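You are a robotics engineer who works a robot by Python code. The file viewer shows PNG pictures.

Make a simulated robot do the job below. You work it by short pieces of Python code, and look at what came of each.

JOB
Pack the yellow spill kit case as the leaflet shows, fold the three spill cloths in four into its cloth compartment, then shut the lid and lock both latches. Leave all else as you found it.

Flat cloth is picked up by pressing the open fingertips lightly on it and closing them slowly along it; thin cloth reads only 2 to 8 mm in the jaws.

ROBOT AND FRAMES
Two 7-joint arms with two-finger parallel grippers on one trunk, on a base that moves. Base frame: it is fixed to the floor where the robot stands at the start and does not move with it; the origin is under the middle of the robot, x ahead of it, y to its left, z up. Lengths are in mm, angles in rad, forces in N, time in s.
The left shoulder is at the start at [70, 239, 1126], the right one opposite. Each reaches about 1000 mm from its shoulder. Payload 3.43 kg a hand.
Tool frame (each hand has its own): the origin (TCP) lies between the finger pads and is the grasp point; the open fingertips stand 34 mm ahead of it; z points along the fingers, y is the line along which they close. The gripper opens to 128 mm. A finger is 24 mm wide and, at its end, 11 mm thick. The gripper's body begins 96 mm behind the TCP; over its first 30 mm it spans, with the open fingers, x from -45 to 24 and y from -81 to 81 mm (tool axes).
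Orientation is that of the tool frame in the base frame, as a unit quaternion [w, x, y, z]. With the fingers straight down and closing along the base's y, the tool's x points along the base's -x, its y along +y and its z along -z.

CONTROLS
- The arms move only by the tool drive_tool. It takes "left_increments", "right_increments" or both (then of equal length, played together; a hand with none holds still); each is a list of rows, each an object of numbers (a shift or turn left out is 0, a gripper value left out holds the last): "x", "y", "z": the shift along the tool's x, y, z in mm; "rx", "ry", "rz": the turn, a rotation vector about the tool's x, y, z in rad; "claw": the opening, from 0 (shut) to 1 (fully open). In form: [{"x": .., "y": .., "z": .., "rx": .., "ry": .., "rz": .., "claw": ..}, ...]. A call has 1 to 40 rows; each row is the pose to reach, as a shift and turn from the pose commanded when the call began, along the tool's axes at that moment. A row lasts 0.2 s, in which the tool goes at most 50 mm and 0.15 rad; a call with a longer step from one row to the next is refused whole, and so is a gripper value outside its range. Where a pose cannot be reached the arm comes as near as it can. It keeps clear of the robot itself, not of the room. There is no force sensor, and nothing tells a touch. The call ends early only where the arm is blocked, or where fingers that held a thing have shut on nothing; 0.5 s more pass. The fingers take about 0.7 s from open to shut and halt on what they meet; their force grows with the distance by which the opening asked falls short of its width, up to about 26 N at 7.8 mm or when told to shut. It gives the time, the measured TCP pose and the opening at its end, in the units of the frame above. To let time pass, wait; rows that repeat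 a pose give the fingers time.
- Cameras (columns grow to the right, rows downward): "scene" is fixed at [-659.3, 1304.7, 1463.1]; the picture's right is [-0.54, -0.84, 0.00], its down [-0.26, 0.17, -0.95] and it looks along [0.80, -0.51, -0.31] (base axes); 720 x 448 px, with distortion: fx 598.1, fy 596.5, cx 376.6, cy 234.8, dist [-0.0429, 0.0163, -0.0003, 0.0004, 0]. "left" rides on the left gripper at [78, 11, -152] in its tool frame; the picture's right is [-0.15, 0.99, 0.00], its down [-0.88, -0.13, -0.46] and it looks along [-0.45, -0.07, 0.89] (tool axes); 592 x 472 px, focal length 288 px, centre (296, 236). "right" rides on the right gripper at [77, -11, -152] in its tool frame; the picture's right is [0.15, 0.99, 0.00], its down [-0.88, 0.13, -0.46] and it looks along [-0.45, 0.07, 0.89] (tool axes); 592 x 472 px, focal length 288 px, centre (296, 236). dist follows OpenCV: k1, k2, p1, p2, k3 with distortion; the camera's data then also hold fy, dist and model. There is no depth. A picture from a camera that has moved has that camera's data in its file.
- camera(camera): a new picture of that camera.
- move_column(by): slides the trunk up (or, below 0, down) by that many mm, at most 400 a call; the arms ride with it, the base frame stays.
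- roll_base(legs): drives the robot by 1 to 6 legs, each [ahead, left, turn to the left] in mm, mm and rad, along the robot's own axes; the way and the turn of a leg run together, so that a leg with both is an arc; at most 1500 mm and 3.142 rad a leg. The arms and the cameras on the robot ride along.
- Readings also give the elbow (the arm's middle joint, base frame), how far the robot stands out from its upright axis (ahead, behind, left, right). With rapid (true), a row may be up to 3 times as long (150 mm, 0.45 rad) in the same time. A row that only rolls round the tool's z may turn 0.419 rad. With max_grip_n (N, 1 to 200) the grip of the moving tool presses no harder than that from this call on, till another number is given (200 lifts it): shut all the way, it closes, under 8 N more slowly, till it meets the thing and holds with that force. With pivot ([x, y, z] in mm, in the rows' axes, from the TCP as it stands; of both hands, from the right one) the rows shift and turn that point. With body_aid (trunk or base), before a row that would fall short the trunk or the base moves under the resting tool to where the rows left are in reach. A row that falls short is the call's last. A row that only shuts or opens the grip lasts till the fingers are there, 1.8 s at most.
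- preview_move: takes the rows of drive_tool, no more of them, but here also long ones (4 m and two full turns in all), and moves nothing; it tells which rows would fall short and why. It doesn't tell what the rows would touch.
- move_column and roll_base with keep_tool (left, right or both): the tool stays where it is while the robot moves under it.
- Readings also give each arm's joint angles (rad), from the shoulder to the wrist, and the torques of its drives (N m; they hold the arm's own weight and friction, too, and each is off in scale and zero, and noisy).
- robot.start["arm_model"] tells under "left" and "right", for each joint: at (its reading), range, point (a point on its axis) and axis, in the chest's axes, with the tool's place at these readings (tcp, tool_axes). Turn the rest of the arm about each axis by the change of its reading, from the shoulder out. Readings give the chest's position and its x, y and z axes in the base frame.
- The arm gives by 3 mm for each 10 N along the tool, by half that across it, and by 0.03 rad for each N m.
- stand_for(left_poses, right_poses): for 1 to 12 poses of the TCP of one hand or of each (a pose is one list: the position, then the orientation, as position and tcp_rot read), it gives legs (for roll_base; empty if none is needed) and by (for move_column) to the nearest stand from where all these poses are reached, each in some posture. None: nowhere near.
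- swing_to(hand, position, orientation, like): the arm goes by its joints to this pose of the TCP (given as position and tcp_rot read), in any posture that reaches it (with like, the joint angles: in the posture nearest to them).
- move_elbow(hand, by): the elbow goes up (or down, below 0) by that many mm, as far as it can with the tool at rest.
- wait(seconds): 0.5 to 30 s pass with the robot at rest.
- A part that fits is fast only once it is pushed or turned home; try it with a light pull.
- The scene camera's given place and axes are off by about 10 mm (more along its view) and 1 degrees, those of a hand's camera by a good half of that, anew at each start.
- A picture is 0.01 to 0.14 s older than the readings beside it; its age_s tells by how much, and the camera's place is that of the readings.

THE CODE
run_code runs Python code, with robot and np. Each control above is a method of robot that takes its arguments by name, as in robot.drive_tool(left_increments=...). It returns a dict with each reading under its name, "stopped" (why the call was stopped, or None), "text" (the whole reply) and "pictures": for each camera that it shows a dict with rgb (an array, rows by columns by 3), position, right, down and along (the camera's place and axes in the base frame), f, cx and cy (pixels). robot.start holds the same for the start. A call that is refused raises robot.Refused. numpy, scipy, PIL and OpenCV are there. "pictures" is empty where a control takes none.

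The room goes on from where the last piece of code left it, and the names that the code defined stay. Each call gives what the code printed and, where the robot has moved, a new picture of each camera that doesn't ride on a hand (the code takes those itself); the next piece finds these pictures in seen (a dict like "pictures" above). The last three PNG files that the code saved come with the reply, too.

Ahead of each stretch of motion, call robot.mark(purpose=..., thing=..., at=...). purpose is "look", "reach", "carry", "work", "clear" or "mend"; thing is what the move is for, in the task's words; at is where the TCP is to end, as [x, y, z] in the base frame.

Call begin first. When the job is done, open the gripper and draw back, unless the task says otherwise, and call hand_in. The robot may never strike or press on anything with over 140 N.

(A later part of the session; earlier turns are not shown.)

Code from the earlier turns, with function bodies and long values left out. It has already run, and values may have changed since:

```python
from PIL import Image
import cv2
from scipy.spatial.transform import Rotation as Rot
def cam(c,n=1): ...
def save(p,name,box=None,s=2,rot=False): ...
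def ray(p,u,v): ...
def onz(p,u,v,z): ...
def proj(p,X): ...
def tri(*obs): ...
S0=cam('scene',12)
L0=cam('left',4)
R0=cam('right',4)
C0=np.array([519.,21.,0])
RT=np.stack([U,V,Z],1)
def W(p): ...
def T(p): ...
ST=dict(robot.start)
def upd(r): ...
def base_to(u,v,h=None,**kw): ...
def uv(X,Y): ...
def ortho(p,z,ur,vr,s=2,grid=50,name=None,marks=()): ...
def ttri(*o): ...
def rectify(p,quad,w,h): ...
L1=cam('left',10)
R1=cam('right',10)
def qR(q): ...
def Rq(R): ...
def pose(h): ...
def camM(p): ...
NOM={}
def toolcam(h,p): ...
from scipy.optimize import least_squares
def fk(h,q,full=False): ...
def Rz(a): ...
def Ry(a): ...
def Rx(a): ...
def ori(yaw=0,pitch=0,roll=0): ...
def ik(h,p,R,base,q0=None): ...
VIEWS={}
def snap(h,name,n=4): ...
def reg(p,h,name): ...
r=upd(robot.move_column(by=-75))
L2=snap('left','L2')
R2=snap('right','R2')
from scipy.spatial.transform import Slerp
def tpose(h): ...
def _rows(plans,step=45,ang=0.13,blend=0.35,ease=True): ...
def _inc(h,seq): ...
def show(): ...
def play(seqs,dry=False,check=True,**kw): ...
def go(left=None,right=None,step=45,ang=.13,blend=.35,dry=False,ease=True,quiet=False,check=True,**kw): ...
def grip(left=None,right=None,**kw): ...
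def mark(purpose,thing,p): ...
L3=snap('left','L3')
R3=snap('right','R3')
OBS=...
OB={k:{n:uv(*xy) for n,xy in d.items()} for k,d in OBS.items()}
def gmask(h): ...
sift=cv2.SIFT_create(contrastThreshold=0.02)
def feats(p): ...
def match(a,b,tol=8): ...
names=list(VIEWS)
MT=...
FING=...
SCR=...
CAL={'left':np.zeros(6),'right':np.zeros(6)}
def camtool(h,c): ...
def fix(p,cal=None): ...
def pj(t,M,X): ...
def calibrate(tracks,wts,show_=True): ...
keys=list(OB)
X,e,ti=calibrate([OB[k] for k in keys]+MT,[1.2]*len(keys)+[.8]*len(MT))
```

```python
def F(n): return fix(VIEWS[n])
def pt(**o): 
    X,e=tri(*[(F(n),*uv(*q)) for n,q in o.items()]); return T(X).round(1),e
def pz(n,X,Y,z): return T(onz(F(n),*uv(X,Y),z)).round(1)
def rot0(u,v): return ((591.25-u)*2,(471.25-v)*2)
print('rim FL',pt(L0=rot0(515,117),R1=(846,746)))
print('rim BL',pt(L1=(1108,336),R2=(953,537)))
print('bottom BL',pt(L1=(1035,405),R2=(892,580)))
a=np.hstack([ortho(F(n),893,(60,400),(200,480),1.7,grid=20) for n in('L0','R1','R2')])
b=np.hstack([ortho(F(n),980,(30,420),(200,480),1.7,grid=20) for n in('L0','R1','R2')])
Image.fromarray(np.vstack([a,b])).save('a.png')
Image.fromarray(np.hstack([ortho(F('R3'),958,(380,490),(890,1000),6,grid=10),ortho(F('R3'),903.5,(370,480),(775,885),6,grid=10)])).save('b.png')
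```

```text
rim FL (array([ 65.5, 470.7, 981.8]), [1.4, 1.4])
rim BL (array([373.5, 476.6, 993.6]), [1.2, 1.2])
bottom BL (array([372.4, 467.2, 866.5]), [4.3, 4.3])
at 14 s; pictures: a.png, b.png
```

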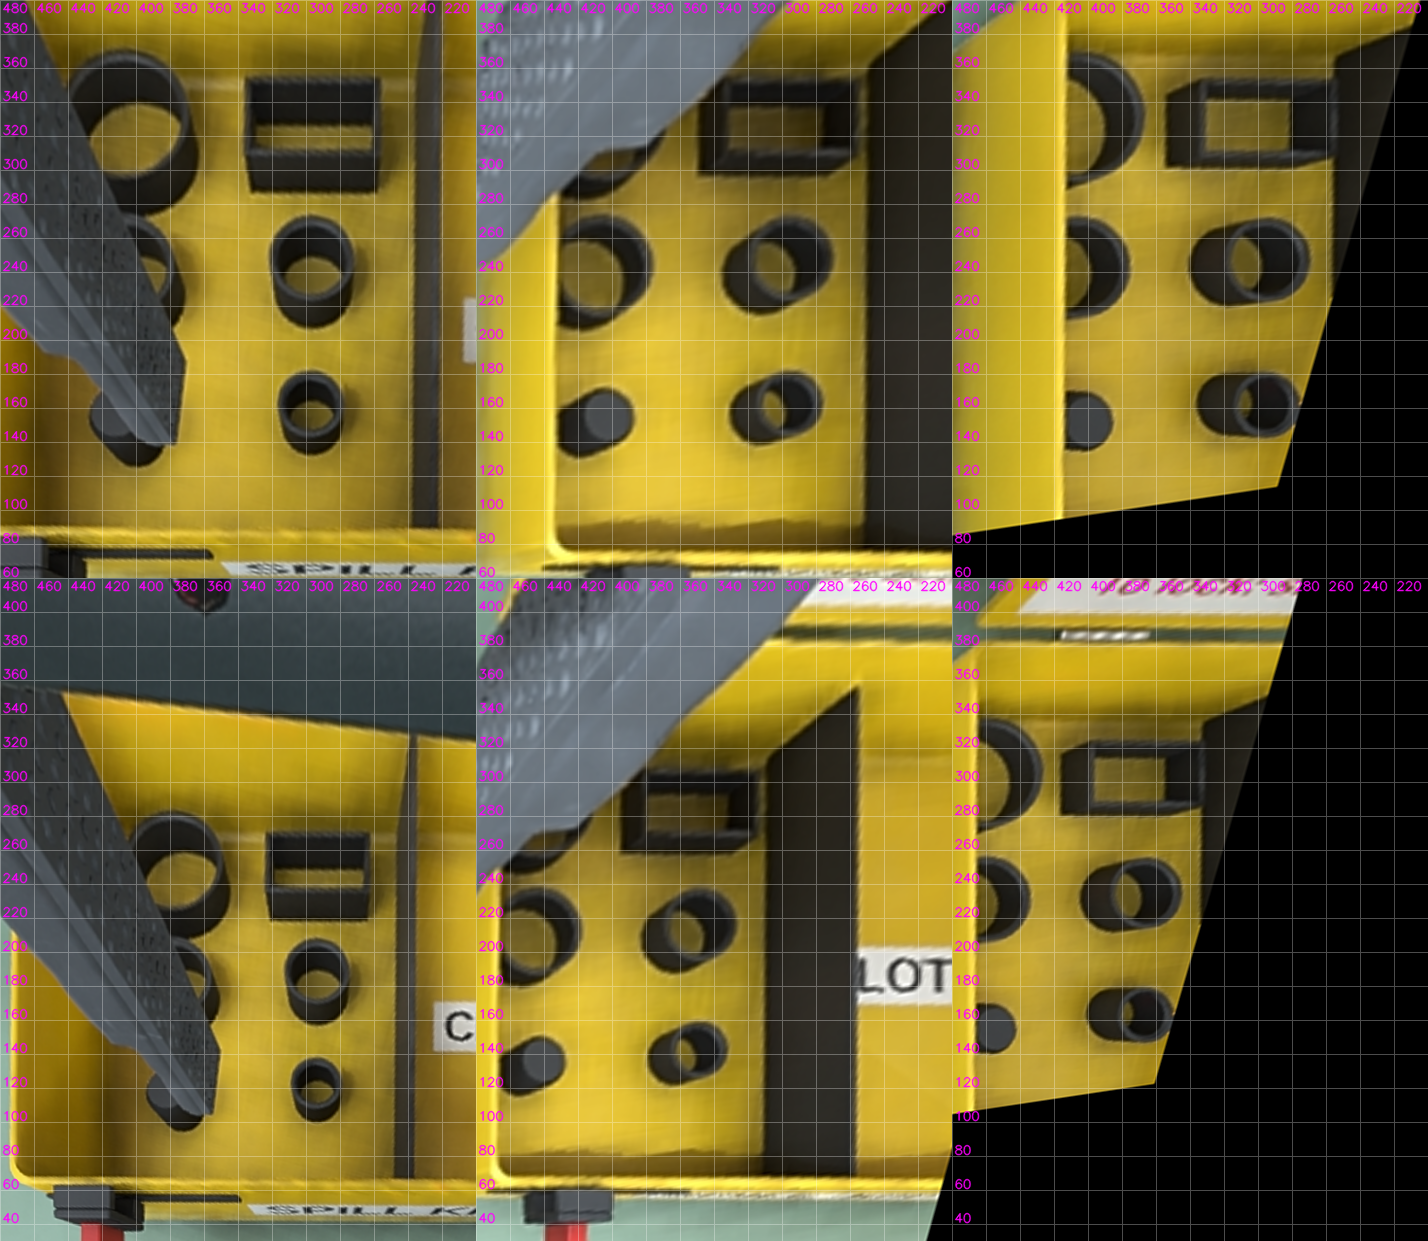

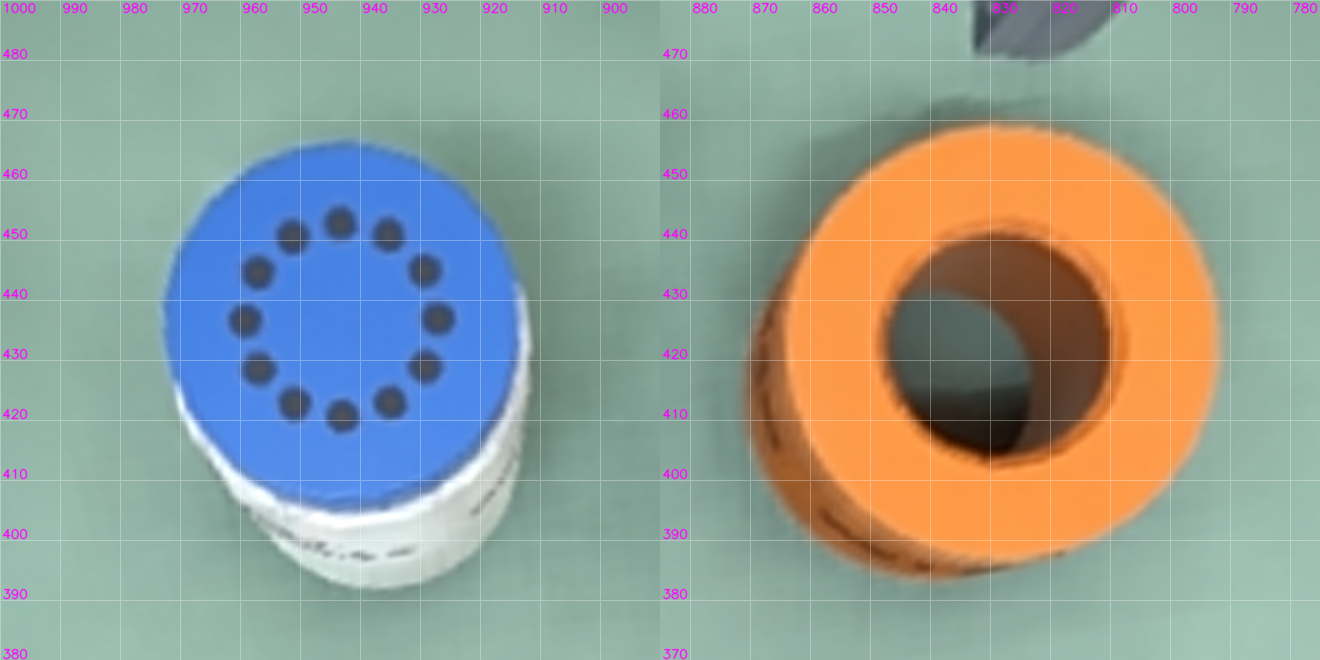

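```python
def onv(p,u,v,vv):
    o,d=ray(p,u,v); o=T(o); d=RT.T@d; return (o+d*(vv-o[1])/d[1]).round(1)
# calibrate the scene camera against the triangulated points
SP=[('lTL',(95,220.6)),('lTR',(282.3,187.4)),('lBL',(137.7,370.3)),('lBR',(321.6,309.5)),('lbase',(108.4,334.9)),('wash',(79.8,285.6)),('torch',(20.3,302.3)),('blueC',(74,351)),('tcorner',(523.5,252.8))]
XS=np.array([X[keys.index(k)] for k,_ in SP]); XS[-1]=W([0,2,857]); US=np.array([q for _,q in SP])
def sfix(p,c):
    q=dict(p); q['position']=np.array(S0['position'])+c[:3]; M=camM(S0); a,_,b=np.linalg.svd(M); q['right'],q['down'],q['along']=(a@b@Rot.from_rotvec(c[3:]/1000).as_matrix()).T; return q
s=least_squares(lambda c:np.r_[(proj(sfix(S0,c),XS)-US).ravel(),c/[10,10,15,17,17,17]*.5],np.zeros(6)); SC=s.x; print(SC,s.fun[:-6].round(1))
SF=sfix(S0,SC)
print('lid TL',onv(SF,298.5,99,474),'lid BL',onv(SF,314,211.5,474),'rim BL',onv(SF,318,214,474),'rim FL',onv(SF,389,239,472),'bot FL',onv(SF,392,284,472))
mark('reach','granules',(436.7,943.2,943))
go(right=[((436.7,943.2,1000),ori(),100),((436.7,943.2,943),ori(),92,30)])
grip(right=0,max_grip_n=18)
R4=snap('right','R4'); save(R4,'r.png',rot=True)
```

```text
[ 33.05 -15.15 -19.96   6.31   8.47   9.98] [ 0.5  1.2 -0.8  0.4  0.6 -0.3  0.3 -0.4  0.3 -0.5 -0.4  0.2 -0.4 -0.2 -0.5 -0.7  0.4  0.3]
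lid TL [ 440.3  474.  1303. ] lid BL [386.  474.  991.4] rim BL [366.4 474.  988.1] rim FL [ 66.9 472.  986.3] bot FL [ 55.7 472.  870.1]
left [ 299.4 1259.5 1171. ] z [ 0. -0. -1.] y [-0.  1. -0.] gap 128.0 q [ 2.13  1.05 -1.92  1.74 -1.29  1.67 -2.49] elb [  10. 1436. 1368.]
right [437.1 943.3 943.4] z [ 0.    0.01 -1.  ] y [0.   1.   0.01] gap 91.0 q [ 1.56 -0.11 -1.78  0.88 -1.45  1.39 -2.15] elb [ 222.  680. 1237.]
gaps 128.0 63.2
at 18 s; pictures: scene, r.png
```

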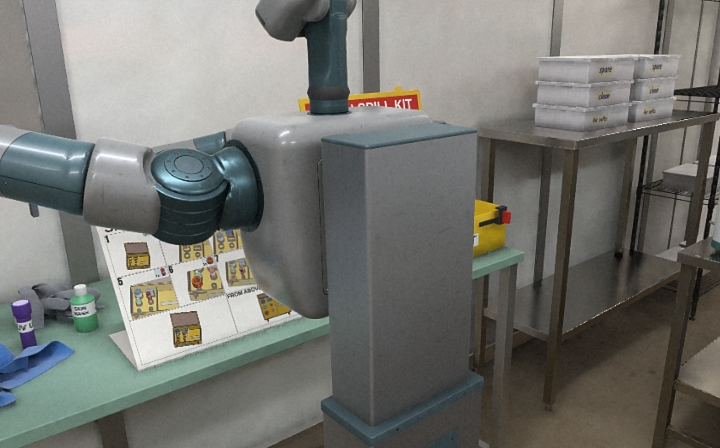

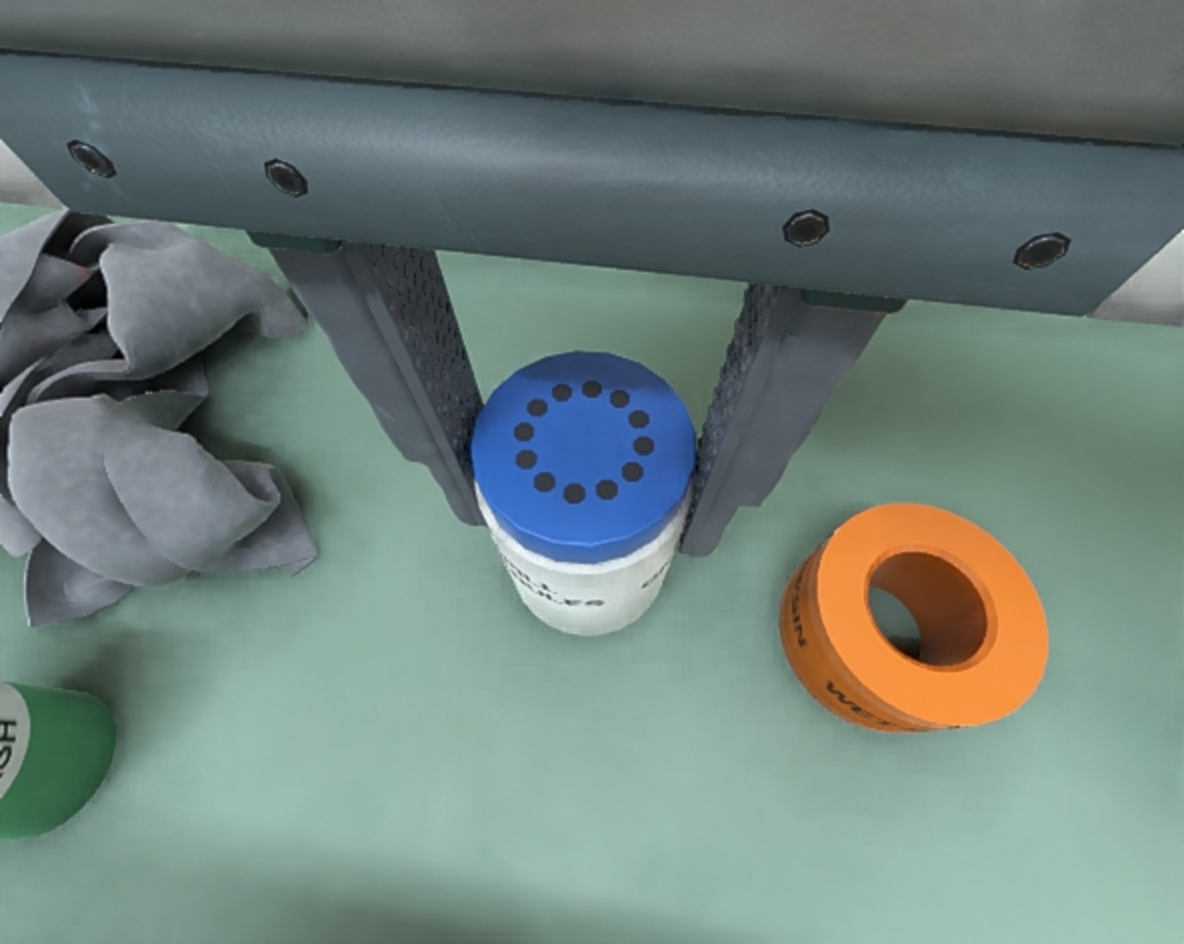

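```python
p,R=tpose('right'); top=pz('R4',584,441,958); GR=R.T@(top-p); GRax=R.T@np.array([0,0,1.]); print(top,GR,GRax)
mark('carry','granules',(331,406,948))
go(right=[((436,940,1040),ori()),((340,640,1105),ori()),((322,406,1105),ori()),((329,406,1000),ori(),None,35)])
R5=snap('right','R5'); save(R5,'r.png',rot=True)
def circ(a,p,c,r,col=(255,0,0),s=2,rot=True,box=(0,0),ax=(0,0,1),n=36):
    ax=np.array(ax,float); e1=np.cross(ax,[0,1,0]); e1/=np.linalg.norm(e1); e2=np.cross(ax,e1)
    P_=np.array([W(np.array(c)+r*(np.cos(t)*e1+np.sin(t)*e2)) for t in np.linspace(0,2*np.pi,n,endpoint=False)])
    for q in proj(p,P_):
        cv2.circle(a,(int(round((591.5-q[0]-box[0])*s-.5)),int(round((471.5-q[1]-box[1])*s-.5))),1,col,-1)
def zoom(name,box,s):
    a=VIEWS[name]['rgb'][::-1,::-1][box[1]:box[3],box[0]:box[2]]
    return cv2.resize(np.ascontiguousarray(a),None,fx=s,fy=s,interpolation=cv2.INTER_CUBIC)
a=np.hstack([ortho(F(n),894,(130,380),(250,460),3.3,grid=10) for n in('R5','L0')]); Image.fromarray(a).save('a.png')
```

```text
[436.2 942.5 958. ] [  1.33  -0.63 -14.5 ] [ 0.  0. -1.]
left [ 299.4 1258.2 1171.4] z [ 0.  0. -1.] y [-0.  1.  0.] gap 128.0 q [ 2.13  1.05 -1.92  1.74 -1.29  1.67 -2.49] elb [   9. 1436. 1367.]
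right [331.2 405.4 998.4] z [ 0.  0. -1.] y [-0.01  1.    0.  ] gap 63.2 q [ 1.72  1.06 -1.82  1.69 -1.51  1.44 -2.54] elb [  33.  240. 1278.]
at 23 s; pictures: scene, r.png, a.png
```

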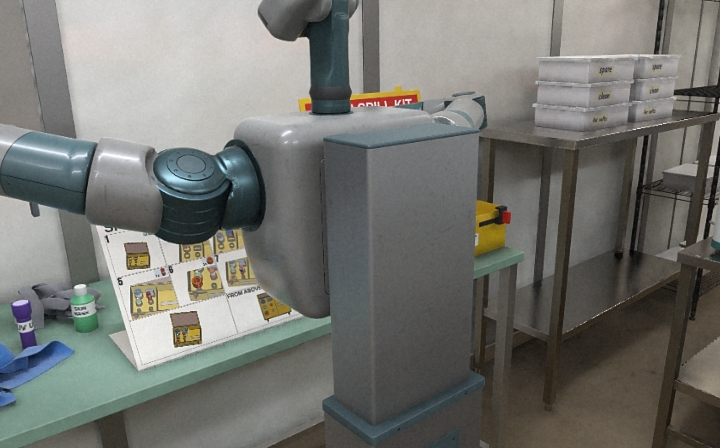

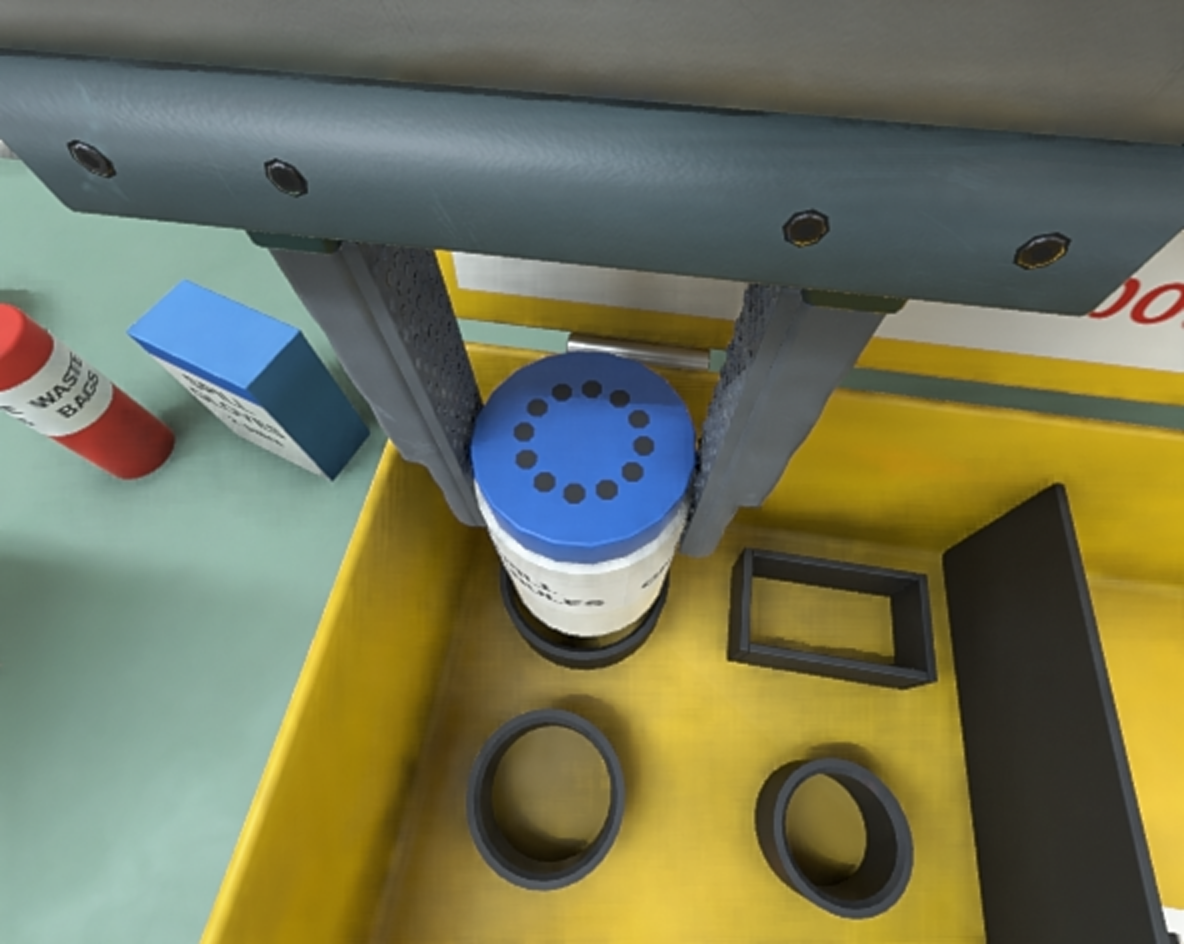

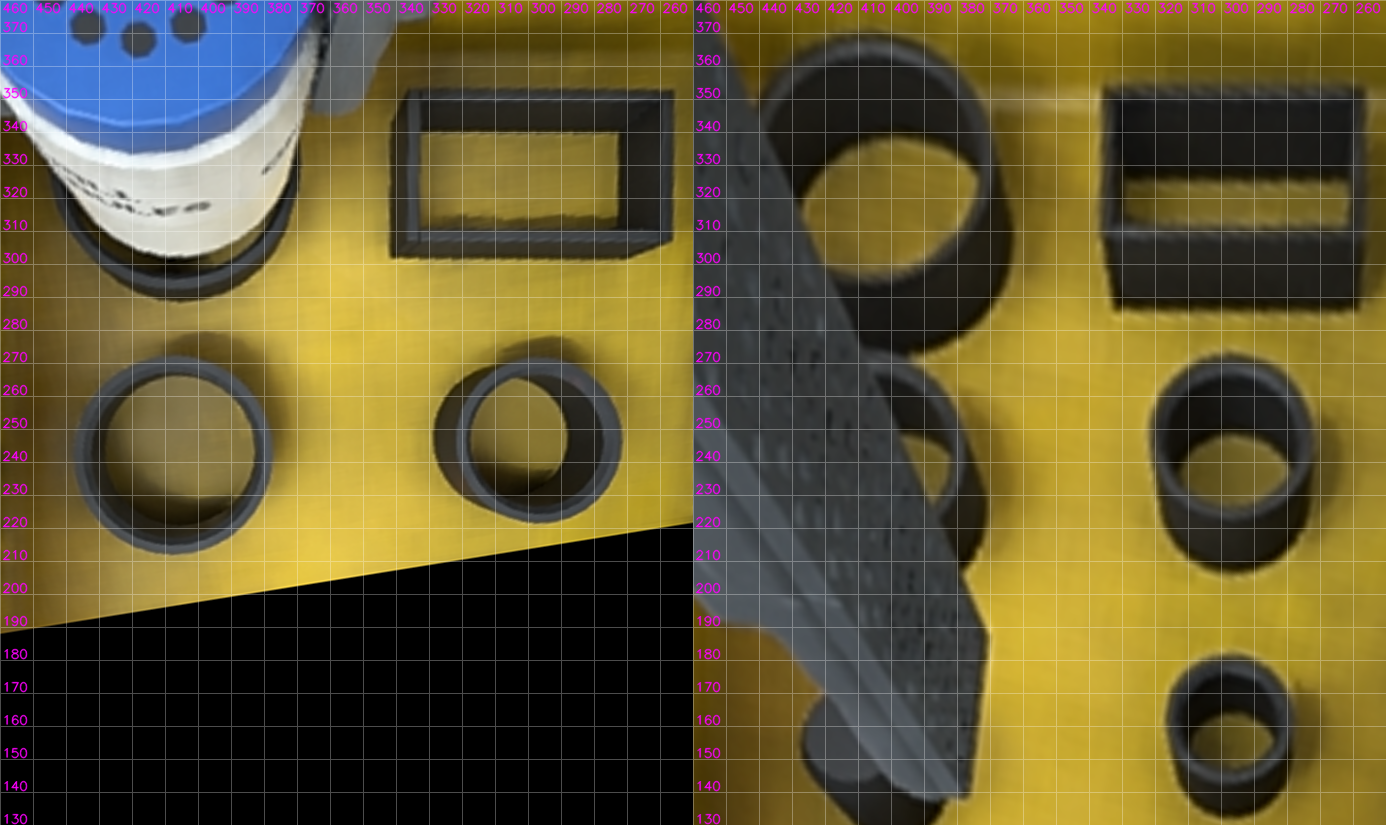

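```python
def jac(h):
    q=np.array(ST[h+'_joint angles']); P0,R0_=fk(h,q); J=np.zeros((6,7))
    for i in range(7):
        d=np.zeros(7); d[i]=1e-5; P1,R1_=fk(h,q+d); J[:3,i]=(P1-P0)/1e-5/1000; J[3:,i]=Rot.from_matrix(R1_@R0_.T).as_rotvec()/1e-5
    return J
def tq(h): return np.array(ST[h+'_joint torques'])
def force(h,t0):
    return np.linalg.lstsq(jac(h)[:3].T,tq(h)-t0,rcond=None)[0].round(1)
t0=tq('right')
go(right=[((331.8,407,985),ori(),None,15),((331.8,407,953),ori(),None,15)]); print(force('right',t0)); t0=tq('right')
go(right=[((331.8,407,945),ori(),None,5)]); print(force('right',t0))
R6=snap('right','R6'); save(R6,'r.png',rot=True)
```

```text
left [ 299.3 1258.2 1171.4] z [ 0.  0. -1.] y [-0.  1.  0.] gap 128.0 q [ 2.13  1.05 -1.92  1.74 -1.29  1.67 -2.49] elb [   9. 1436. 1367.]
right [332.2 406.9 952.9] z [-0. -0. -1.] y [ 0.  1. -0.] gap 63.2 q [ 1.64  1.05 -1.84  1.67 -1.56  1.37 -2.52] elb [  40.  244. 1259.]
[-6.1 -1.5  3.4]
left [ 298.6 1258.8 1171.5] z [ 0. -0. -1.] y [-0.  1. -0.] gap 128.0 q [ 2.13  1.05 -1.92  1.74 -1.29  1.66 -2.49] elb [  10. 1436. 1367.]
right [332.3 407.  951.2] z [ 0.  0. -1.] y [0. 1. 0.] gap 63.2 q [ 1.64  1.05 -1.83  1.66 -1.56  1.36 -2.53] elb [  40.  244. 1258.]
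[  4.4   0.1 -14.4]
at 25 s; pictures: scene, r.png
```

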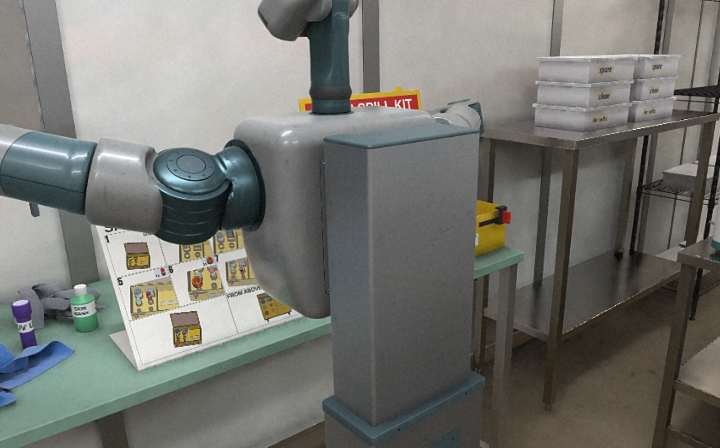

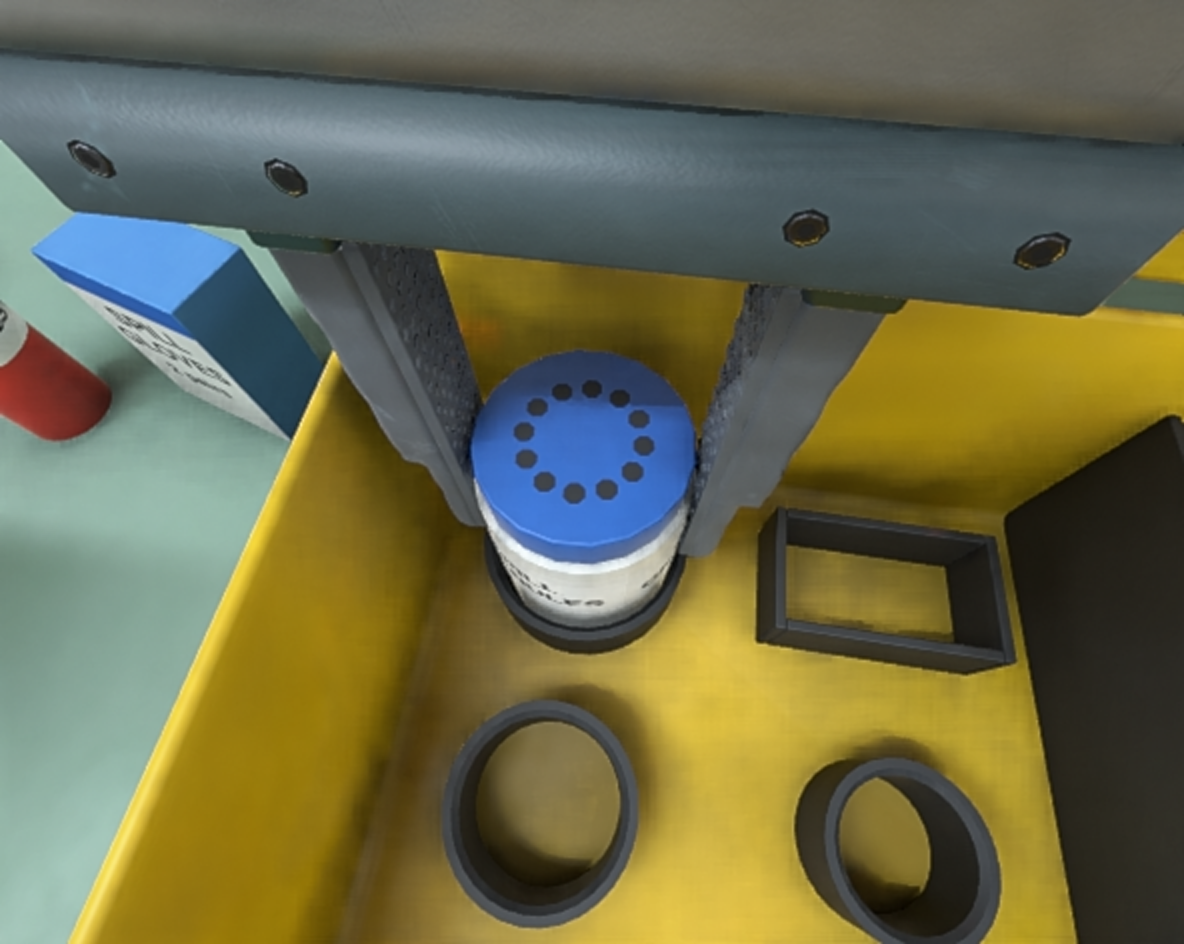

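```python
a=np.hstack([zoom('R5',(350,260,490,360),5),zoom('R6',(370,240,510,340),5)])
b=np.hstack([zoom('R5',(50,135,190,245),5),zoom('R1',(310,160,450,270),5)])
Image.fromarray(np.vstack([a,b])).save('a.png')
print('glove bottom',pt(R5=(333,478),R1=(734,472)))
print('glove top FR',pt(R5=(245,391),R6=(170,314),R1=(743,435)))
print('holder bottom FL',pt(R5=(728,660),R6=(757,642),L0=rot0(384.5,313.5)))
print('holder top FL',pt(R5=(743,650),R6=(775,627)))
print('holder top FR',pt(R5=(937,680),R6=(1014,662)))
print('holder top BR',pt(R5=(926,574),R6=(995,536)))
print('divider bottom',pt(R5=(944,553),R6=(1004,517)))
```

```text
glove bottom (array([369.8, 552.7, 865. ]), [0.3, 0.3])
glove top FR (array([373.2, 559.8, 944.3]), [1.9, 0.7, 2.3])
holder bottom FL (array([296.1, 344.1, 941.3]), [6.8, 11.1, 17.9])
holder top FL (array([311.1, 331.8, 876.6]), [0.4, 0.4])
holder top FR (array([308.3, 254. , 889.7]), [0.1, 0.1])
holder top BR (array([351.9, 257.2, 896.2]), [0.0, 0.0])
divider bottom (array([378.8, 227.8, 860.3]), [0.1, 0.1])
at 25 s; pictures: a.png
```

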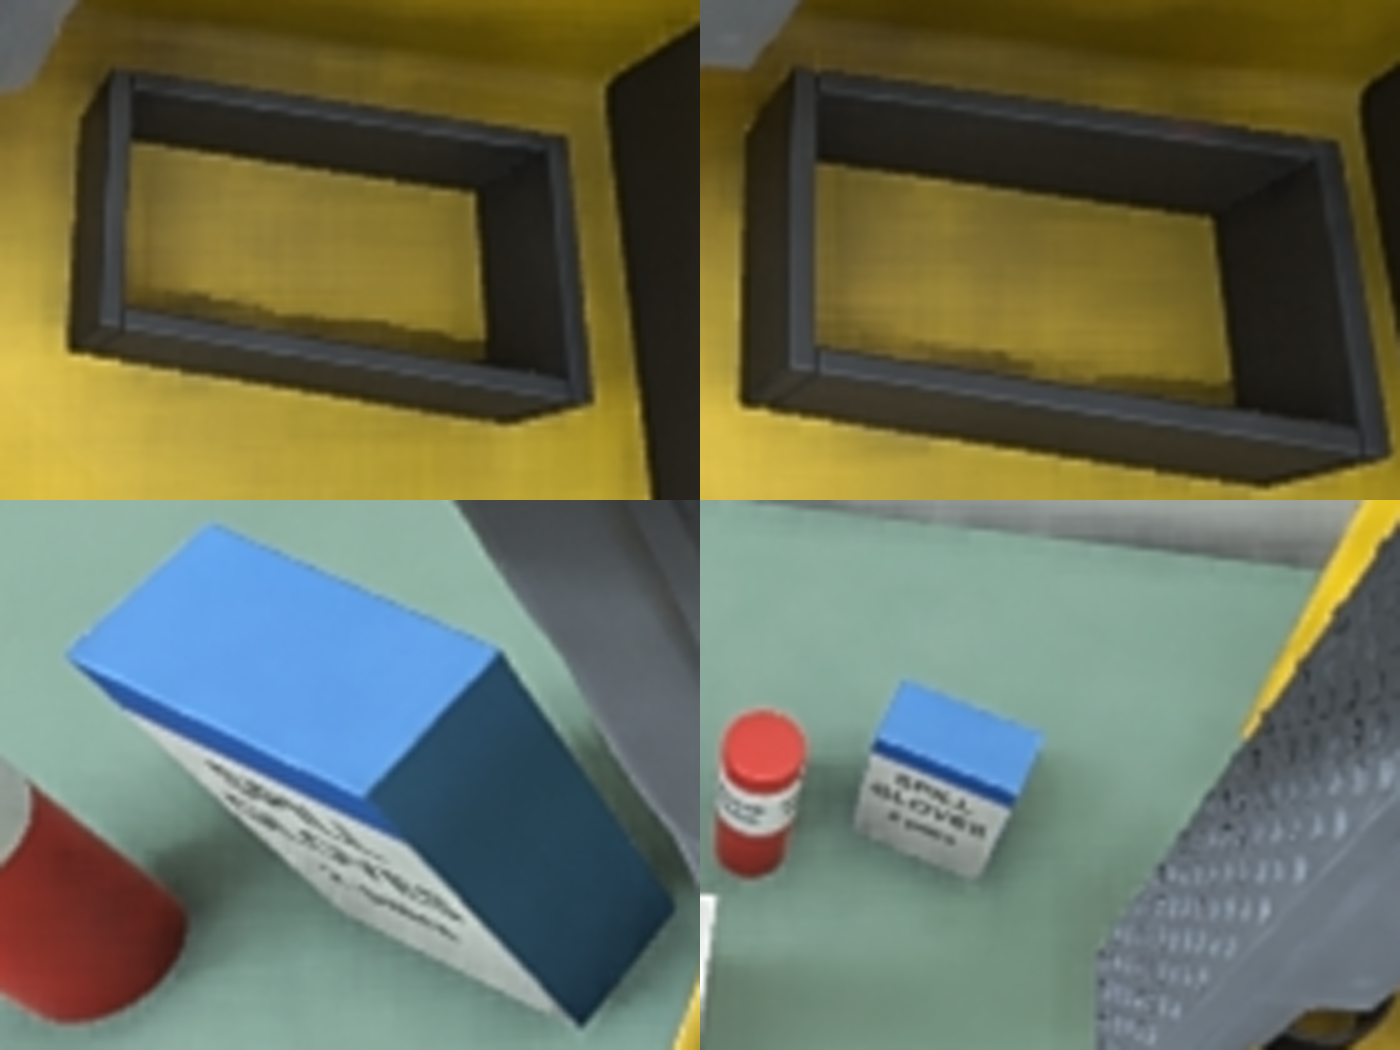

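```python
def zp(box,s,a,b): return uv(2*(box[0]+(a+.5)/s)-.5,2*(box[1]+(b+.5)/s)-.5)
def boxfit(obs,x0):
    def cor(x,k):
        su={'F':-1,'B':1}[k[1]]; sv={'L':1,'R':-1}[k[2]]
        return np.r_[x[:2]+Rz(x[2])[:2,:2]@[su*x[3]/2,sv*x[4]/2],x[5] if k[0]=='t' else x[6]]
    f=lambda x:np.concatenate([proj(F(n),W(cor(x,k)))-q for n,k,q in obs])
    s=least_squares(f,x0,loss='soft_l1',f_scale=.5); print('box u,v,yaw,du,dv,zt,zb',s.x.round(3).tolist(),'res',np.abs(s.fun).max().round(2)); return s.x
o=[('R5',k,zp((50,135),5,*q)) for k,q in dict(tFL=(68,155),tBL=(215,23),tBR=(500,151),tFR=(368,298),bFR=(582,528),bBR=(675,408)).items()]
o+=[('R1',k,zp((310,160),5,*q)) for k,q in dict(tFL=(176,238),tBL=(204,180),tBR=(343,235),tFR=(315,294),bFR=(280,380)).items()]
GB=boxfit(o,[400,580,-.3,35,70,945,860])
o=[('R5',k,zp((350,260),5,*q)) for k,q in dict(tBL=(112,71),tBR=(567,137),tFR=(593,402),tFL=(101,330),bFL=(69,350),bFR=(508,423),bBL=(82,117)).items()]
o+=[('R6',k,zp((370,240),5,*q)) for k,q in dict(tBL=(96,68),tBR=(639,143),tFR=(690,457),tFL=(90,373),bFL=(41,404),bFR=(569,487)).items()]
o+=[('R2','tBL',uv(1056,617)),('R2','bFL',uv(1042,668)),('R2','tFL',uv(1065,672))]
HB=boxfit(o,[330,296,0,46,81,894,865])
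```

```text
box u,v,yaw,du,dv,zt,zb [398.033, 583.706, -0.309, 34.964, 68.981, 947.172, 858.895] res 0.74
box u,v,yaw,du,dv,zt,zb [328.647, 297.836, -0.005, 44.833, 78.541, 897.996, 869.844] res 2.58
at 25 s; pictures: none, as the robot has not moved
```

```python
def nudge(h,ds,gap=None,**kw):
    p,R=tpose(h); rows=[]
    for d in ds:
        e=R.T@np.array(d,float); r=dict(x=float(e[0]),y=float(e[1]),z=float(e[2]))
        if gap is not None: r['claw']=gap/128
        rows.append(r)
    r=upd(robot.drive_tool(**{h+'_increments':rows},**kw)); print(h,tpose(h)[0].round(1),ST[h+'_finger_gap']); return r
mark('work','granules',(332,407,950))
nudge('right',[(0,0,-3),(0,0,-6)]); print(force('right',t0))
R7=snap('right','R7')
nudge('right',[(0,0,8),(0,0,16)]); print(force('right',t0))
R8=snap('right','R8')
Image.fromarray(np.hstack([zoom(n,(220,160,370,340),3) for n in('R6','R7','R8')])).save('a.png')
```

```text
right [332.3 407.1 951. ] 63.2
[  4.5   3.4 -22.9]
right [331.5 406.7 954.8] 63.1
[ 0.4 -2.8 -0.5]
at 27 s; pictures: scene, a.png
```

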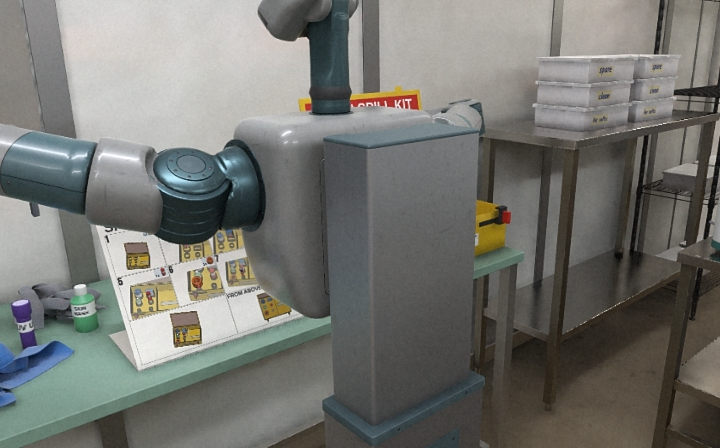

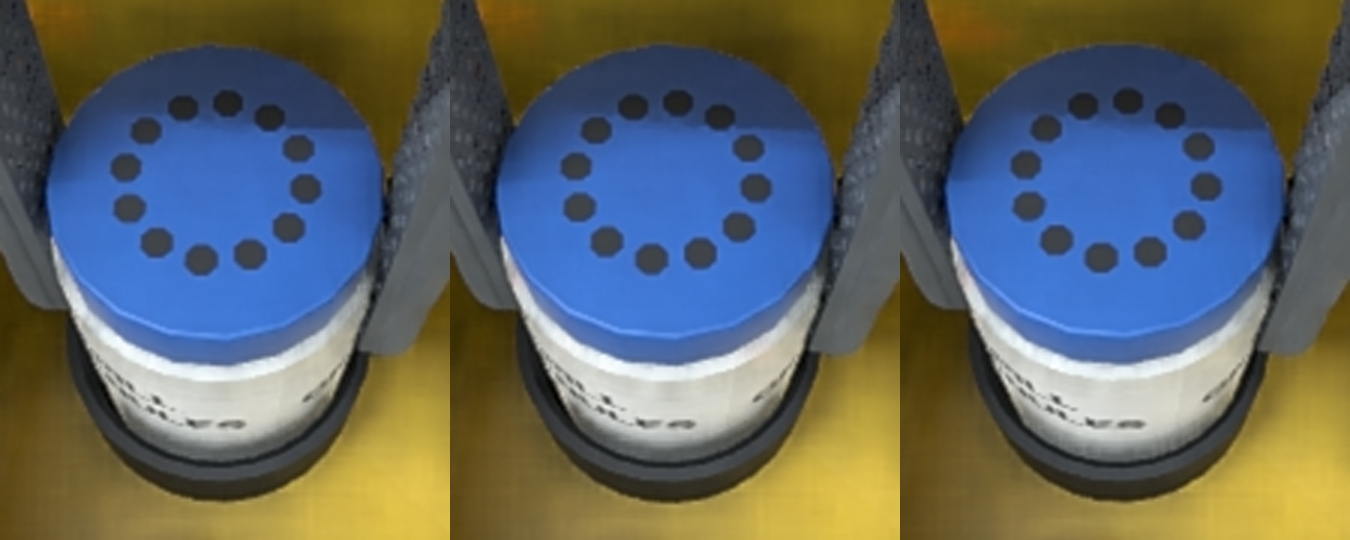

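```python
from scipy.spatial import ConvexHull
from scipy.ndimage import map_coordinates
def cylpts(x,n=48):
    t=np.linspace(0,2*np.pi,n,endpoint=False); c=np.c_[x[0]+x[2]*np.cos(t),x[1]+x[2]*np.sin(t)]
    return np.vstack([np.c_[c,np.full(n,x[3])],np.c_[c,np.full(n,x[4])]])
def hull(n,P_):
    q=proj(F(n),P_@RT.T+C0); H=ConvexHull(q); return q[H.vertices],H.equations
def edgepts(n,P_,key,rng=2.5,thr=6):
    poly,eq=hull(n,P_); img=key(VIEWS[n]['rgb'].astype(float)); m=gmask(VIEWS[n]['hand']) if VIEWS[n]['gap']>120 else None; out=[]
    for a,b in zip(poly,np.roll(poly,-1,0)):
        L=np.linalg.norm(b-a); nn=np.array([(b-a)[1],-(b-a)[0]])/L
        for t in np.arange(.5,max(1,int(L)))/max(1,int(L)):
            c=a+t*(b-a)
            if not(4<c[0]<587 and 4<c[1]<467) or (m is not None and m[int(c[1]),int(c[0])]==0): continue
            s=np.arange(-rng-1,rng+1.01,.25); pr=map_coordinates(img,[c[1]+s*nn[1],c[0]+s*nn[0]],order=3,prefilter=False); g=np.gradient(pr,.25)[4:-4]; i=np.argmax(g)
            if g[i]>thr and 0<i<len(g)-1:
                d=(g[i-1]-g[i+1])/(2*(g[i-1]-2*g[i]+g[i+1])); out.append(c+(s[4+i]+.25*d)*nn)
    return np.array(out).reshape(-1,2)
def silfit(x0,views,key,shape=cylpts,free=None,rng=2.5):
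    x=np.array(x0,float); free=list(range(len(x))) if free is None else free
    for it in range(3):
        E={n:edgepts(n,shape(x),key,rng if it==0 else 1.5) for n in views}
        def f(y):
            xx=x.copy(); xx[free]=y; P_=shape(xx)
            return np.concatenate([(E[n]@hull(n,P_)[1][:,:2].T+hull(n,P_)[1][:,2]).max(1) for n in views if len(E[n])])
        s=least_squares(f,x[free],loss='cauchy',f_scale=.3,diff_step=1e-5); x[free]=s.x
    print(x.round(1),{n:len(E[n]) for n in views},'mad',np.median(np.abs(s.fun)).round(2)); return x
kY=lambda a:a[...,0]*.5+a[...,1]*.5
kG=lambda a:a[...,1]-a[...,0]
HBAG=silfit([246.7,296.6,25,894,866],['L0','R1','R2','R5','R6'],kY)
HTOR=silfit([160,298,19,894,866],['L0','R1','R2'],kY)
HWASH=silfit([242.3,407.2,30,894,866],['R5','R6','R1','R2'],kY)
TAPE=silfit([423,828,36,904,859],['L1','R1','R2','L3','R3'],kG)
BAGS=silfit([372.8,672.7,19,957,859],['R1','R2','L2','R5','R3'],kG)
```

```text
[246.6 297.5  24.9 896.3 867. ] {'L0': 86, 'R1': 64, 'R2': 100, 'R5': 198, 'R6': 207} mad 0.15
[162.1 297.5  19.3 895.7 866.6] {'L0': 64, 'R1': 64, 'R2': 77} mad 0.13
[242.2 407.5  29.7 897.1 869.6] {'R5': 160, 'R6': 210, 'R1': 36, 'R2': 60} mad 0.12
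[422.8 828.1  36.  904.3 859.8] {'L1': 70, 'R1': 66, 'R2': 108, 'L3': 143, 'R3': 212} mad 0.15
[373.  672.4  18.8 958.2 859.8] {'R1': 80, 'R2': 78, 'L2': 117, 'R5': 195, 'R3': 131} mad 0.31
at 27 s; pictures: none, as the robot has not moved
```

```python
ZT=859.7; ZF=867
mark('clear','granules',(332,407,1045))
nudge('right',[(0.5,0,-4.2)])
grip(right=75)
gy=-0.309
mark('reach','gloves',(398,583.7,932))
go(right=[((331,407,1050),ori(),75),((342,590,1050),ori(gy*.7),88),((398,583.7,1005),ori(gy),88,35)])
R9=snap('right','R9'); save(R9,'r.png',rot=True)
def boxpts(x):
    c=np.array([[a*x[3]/2,b*x[4]/2] for a in(-1,1) for b in(-1,1)])@Rz(x[2]/100)[:2,:2].T+x[:2]
    return np.vstack([np.c_[c,np.full(4,x[5])],np.c_[c,np.full(4,x[6])]])
ortho(F('R9'),947,(340,460),(500,700),6,grid=10,name='a.png',marks=boxpts(GB*[1,1,100,1,1,1,1])[:4]);
```

```text
right [331.6 406.7 950.8] 63.1
gaps 128.0 75.1
left [ 299.2 1259.1 1171.2] z [ 0. -0. -1.] y [-0.  1. -0.] gap 128.0 q [ 2.13  1.05 -1.92  1.74 -1.28  1.67 -2.49] elb [   9. 1436. 1366.]
right [ 398.   585.4 1005.5] z [-0.01 -0.   -1.  ] y [ 0.3   0.95 -0.  ] gap 87.2 q [ 1.7   0.68 -1.79  1.55 -1.46  1.43 -1.99] elb [ 150.  354. 1287.]
at 31 s; pictures: scene, r.png, a.png
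```

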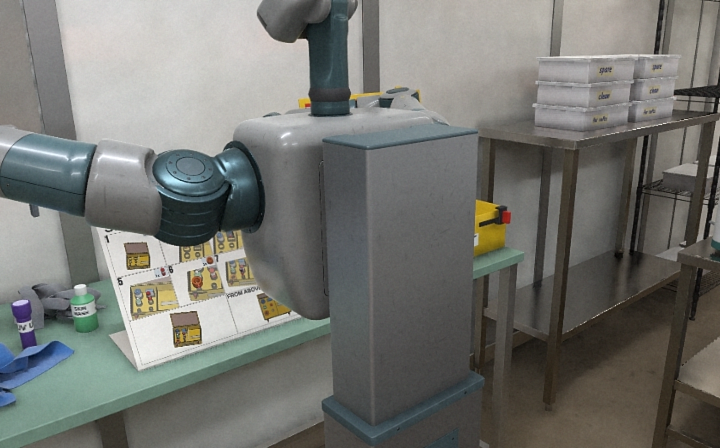

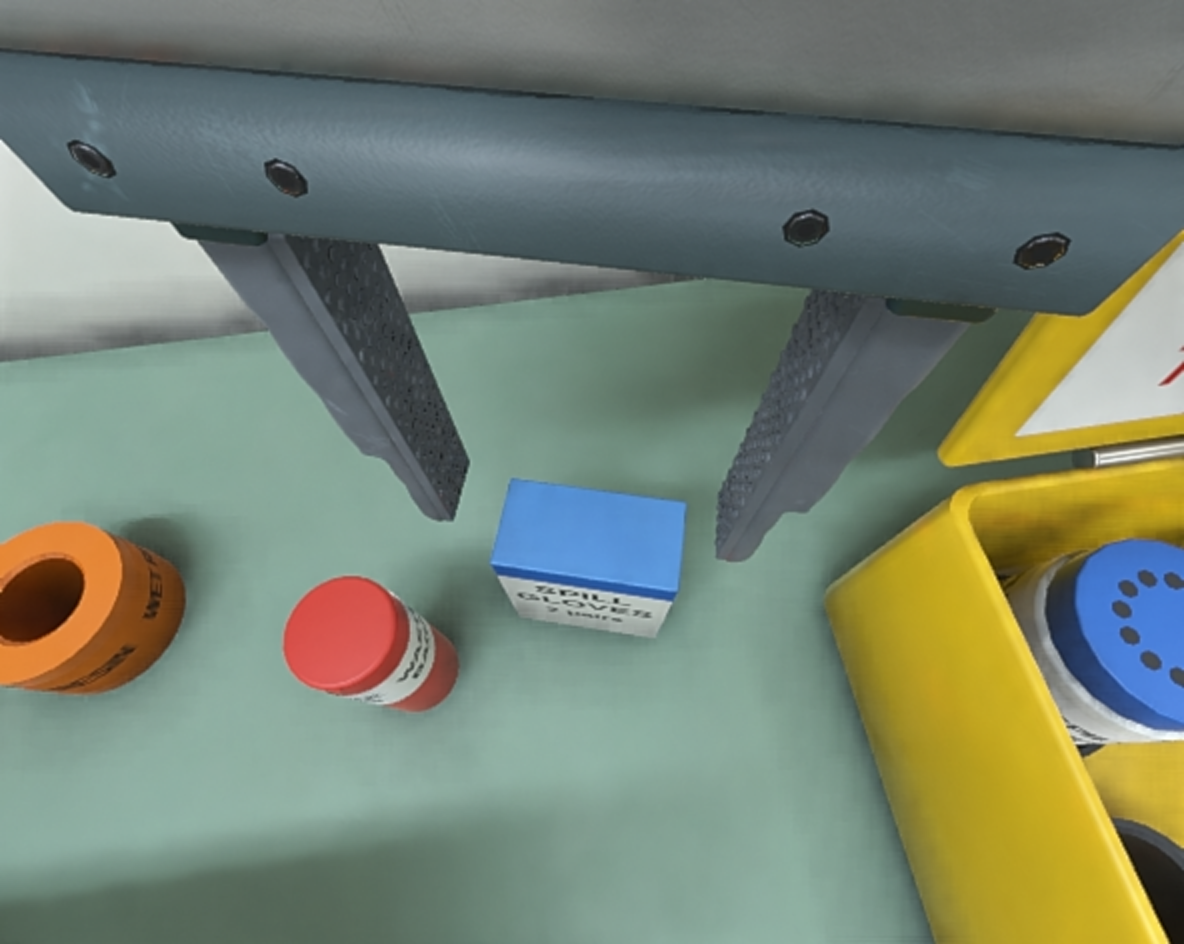

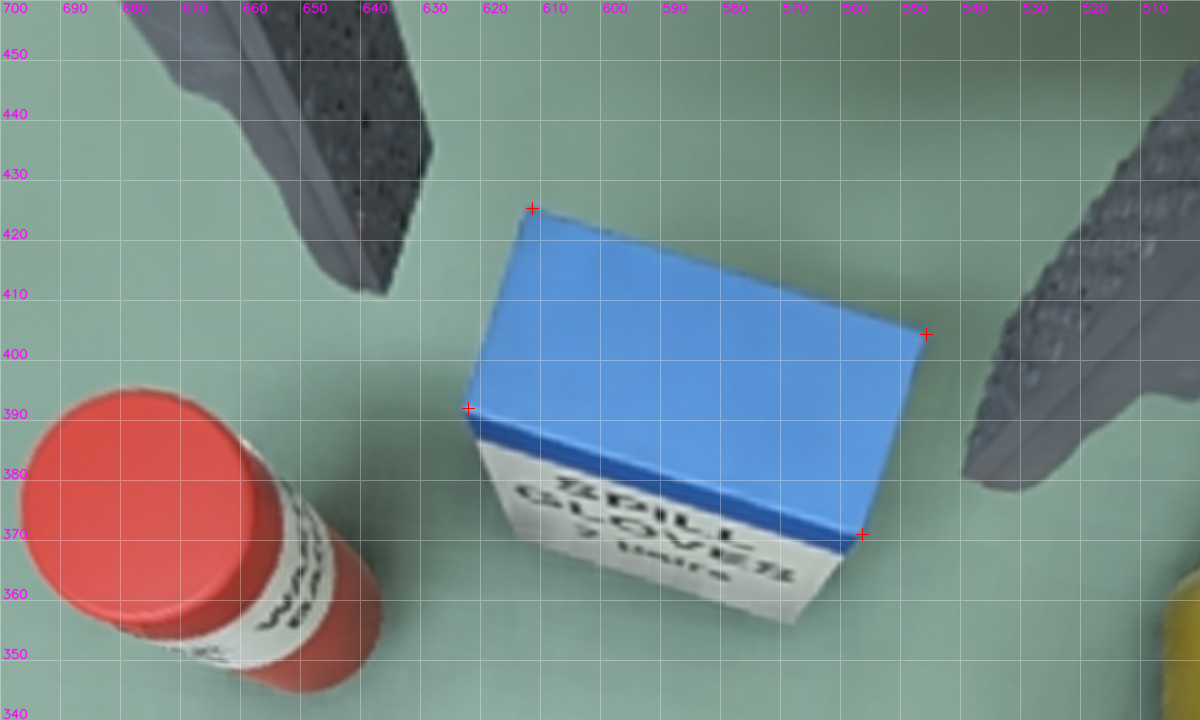

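```python
go(right=[((398,584.2,932),ori(-.305),None,30)],quiet=True)
grip(right=0,max_grip_n=8)
pg,Rg=tpose('right'); print(pg)
R10=snap('right','R10')
mark('carry','gloves',(329.5,297.3,939.5))
go(right=[((392,590,1040),ori(-.3)),((325,570,1090),ori(-.2)),((318,300,1090),ori(0)),((329,297.3,985),ori(0),None,35)])
R11=snap('right','R11'); save(R11,'r.png',rot=True)
p,R=tpose('right'); zb=p[2]-(pg[2]-ZT)
Image.fromarray(np.hstack([ortho(F('R11'),z,(280,380),(240,355),6,grid=10) for z in(896,zb)])).save('a.png'); print(zb)
```

```text
gaps 128.0 69.2
[398.92 583.44 932.7 ]
left [ 299.4 1257.9 1171.6] z [ 0.  0. -1.] y [-0.  1.  0.] gap 128.0 q [ 2.13  1.05 -1.92  1.74 -1.29  1.67 -2.49] elb [  10. 1436. 1367.]
right [328.  296.3 983.5] z [ 0.  0. -1.] y [0. 1. 0.] gap 69.0 q [ 1.68  1.16 -1.81  1.5  -1.52  1.44 -2.81] elb [  -3.  219. 1265.]
910.5
at 39 s; pictures: scene, r.png, a.png
```

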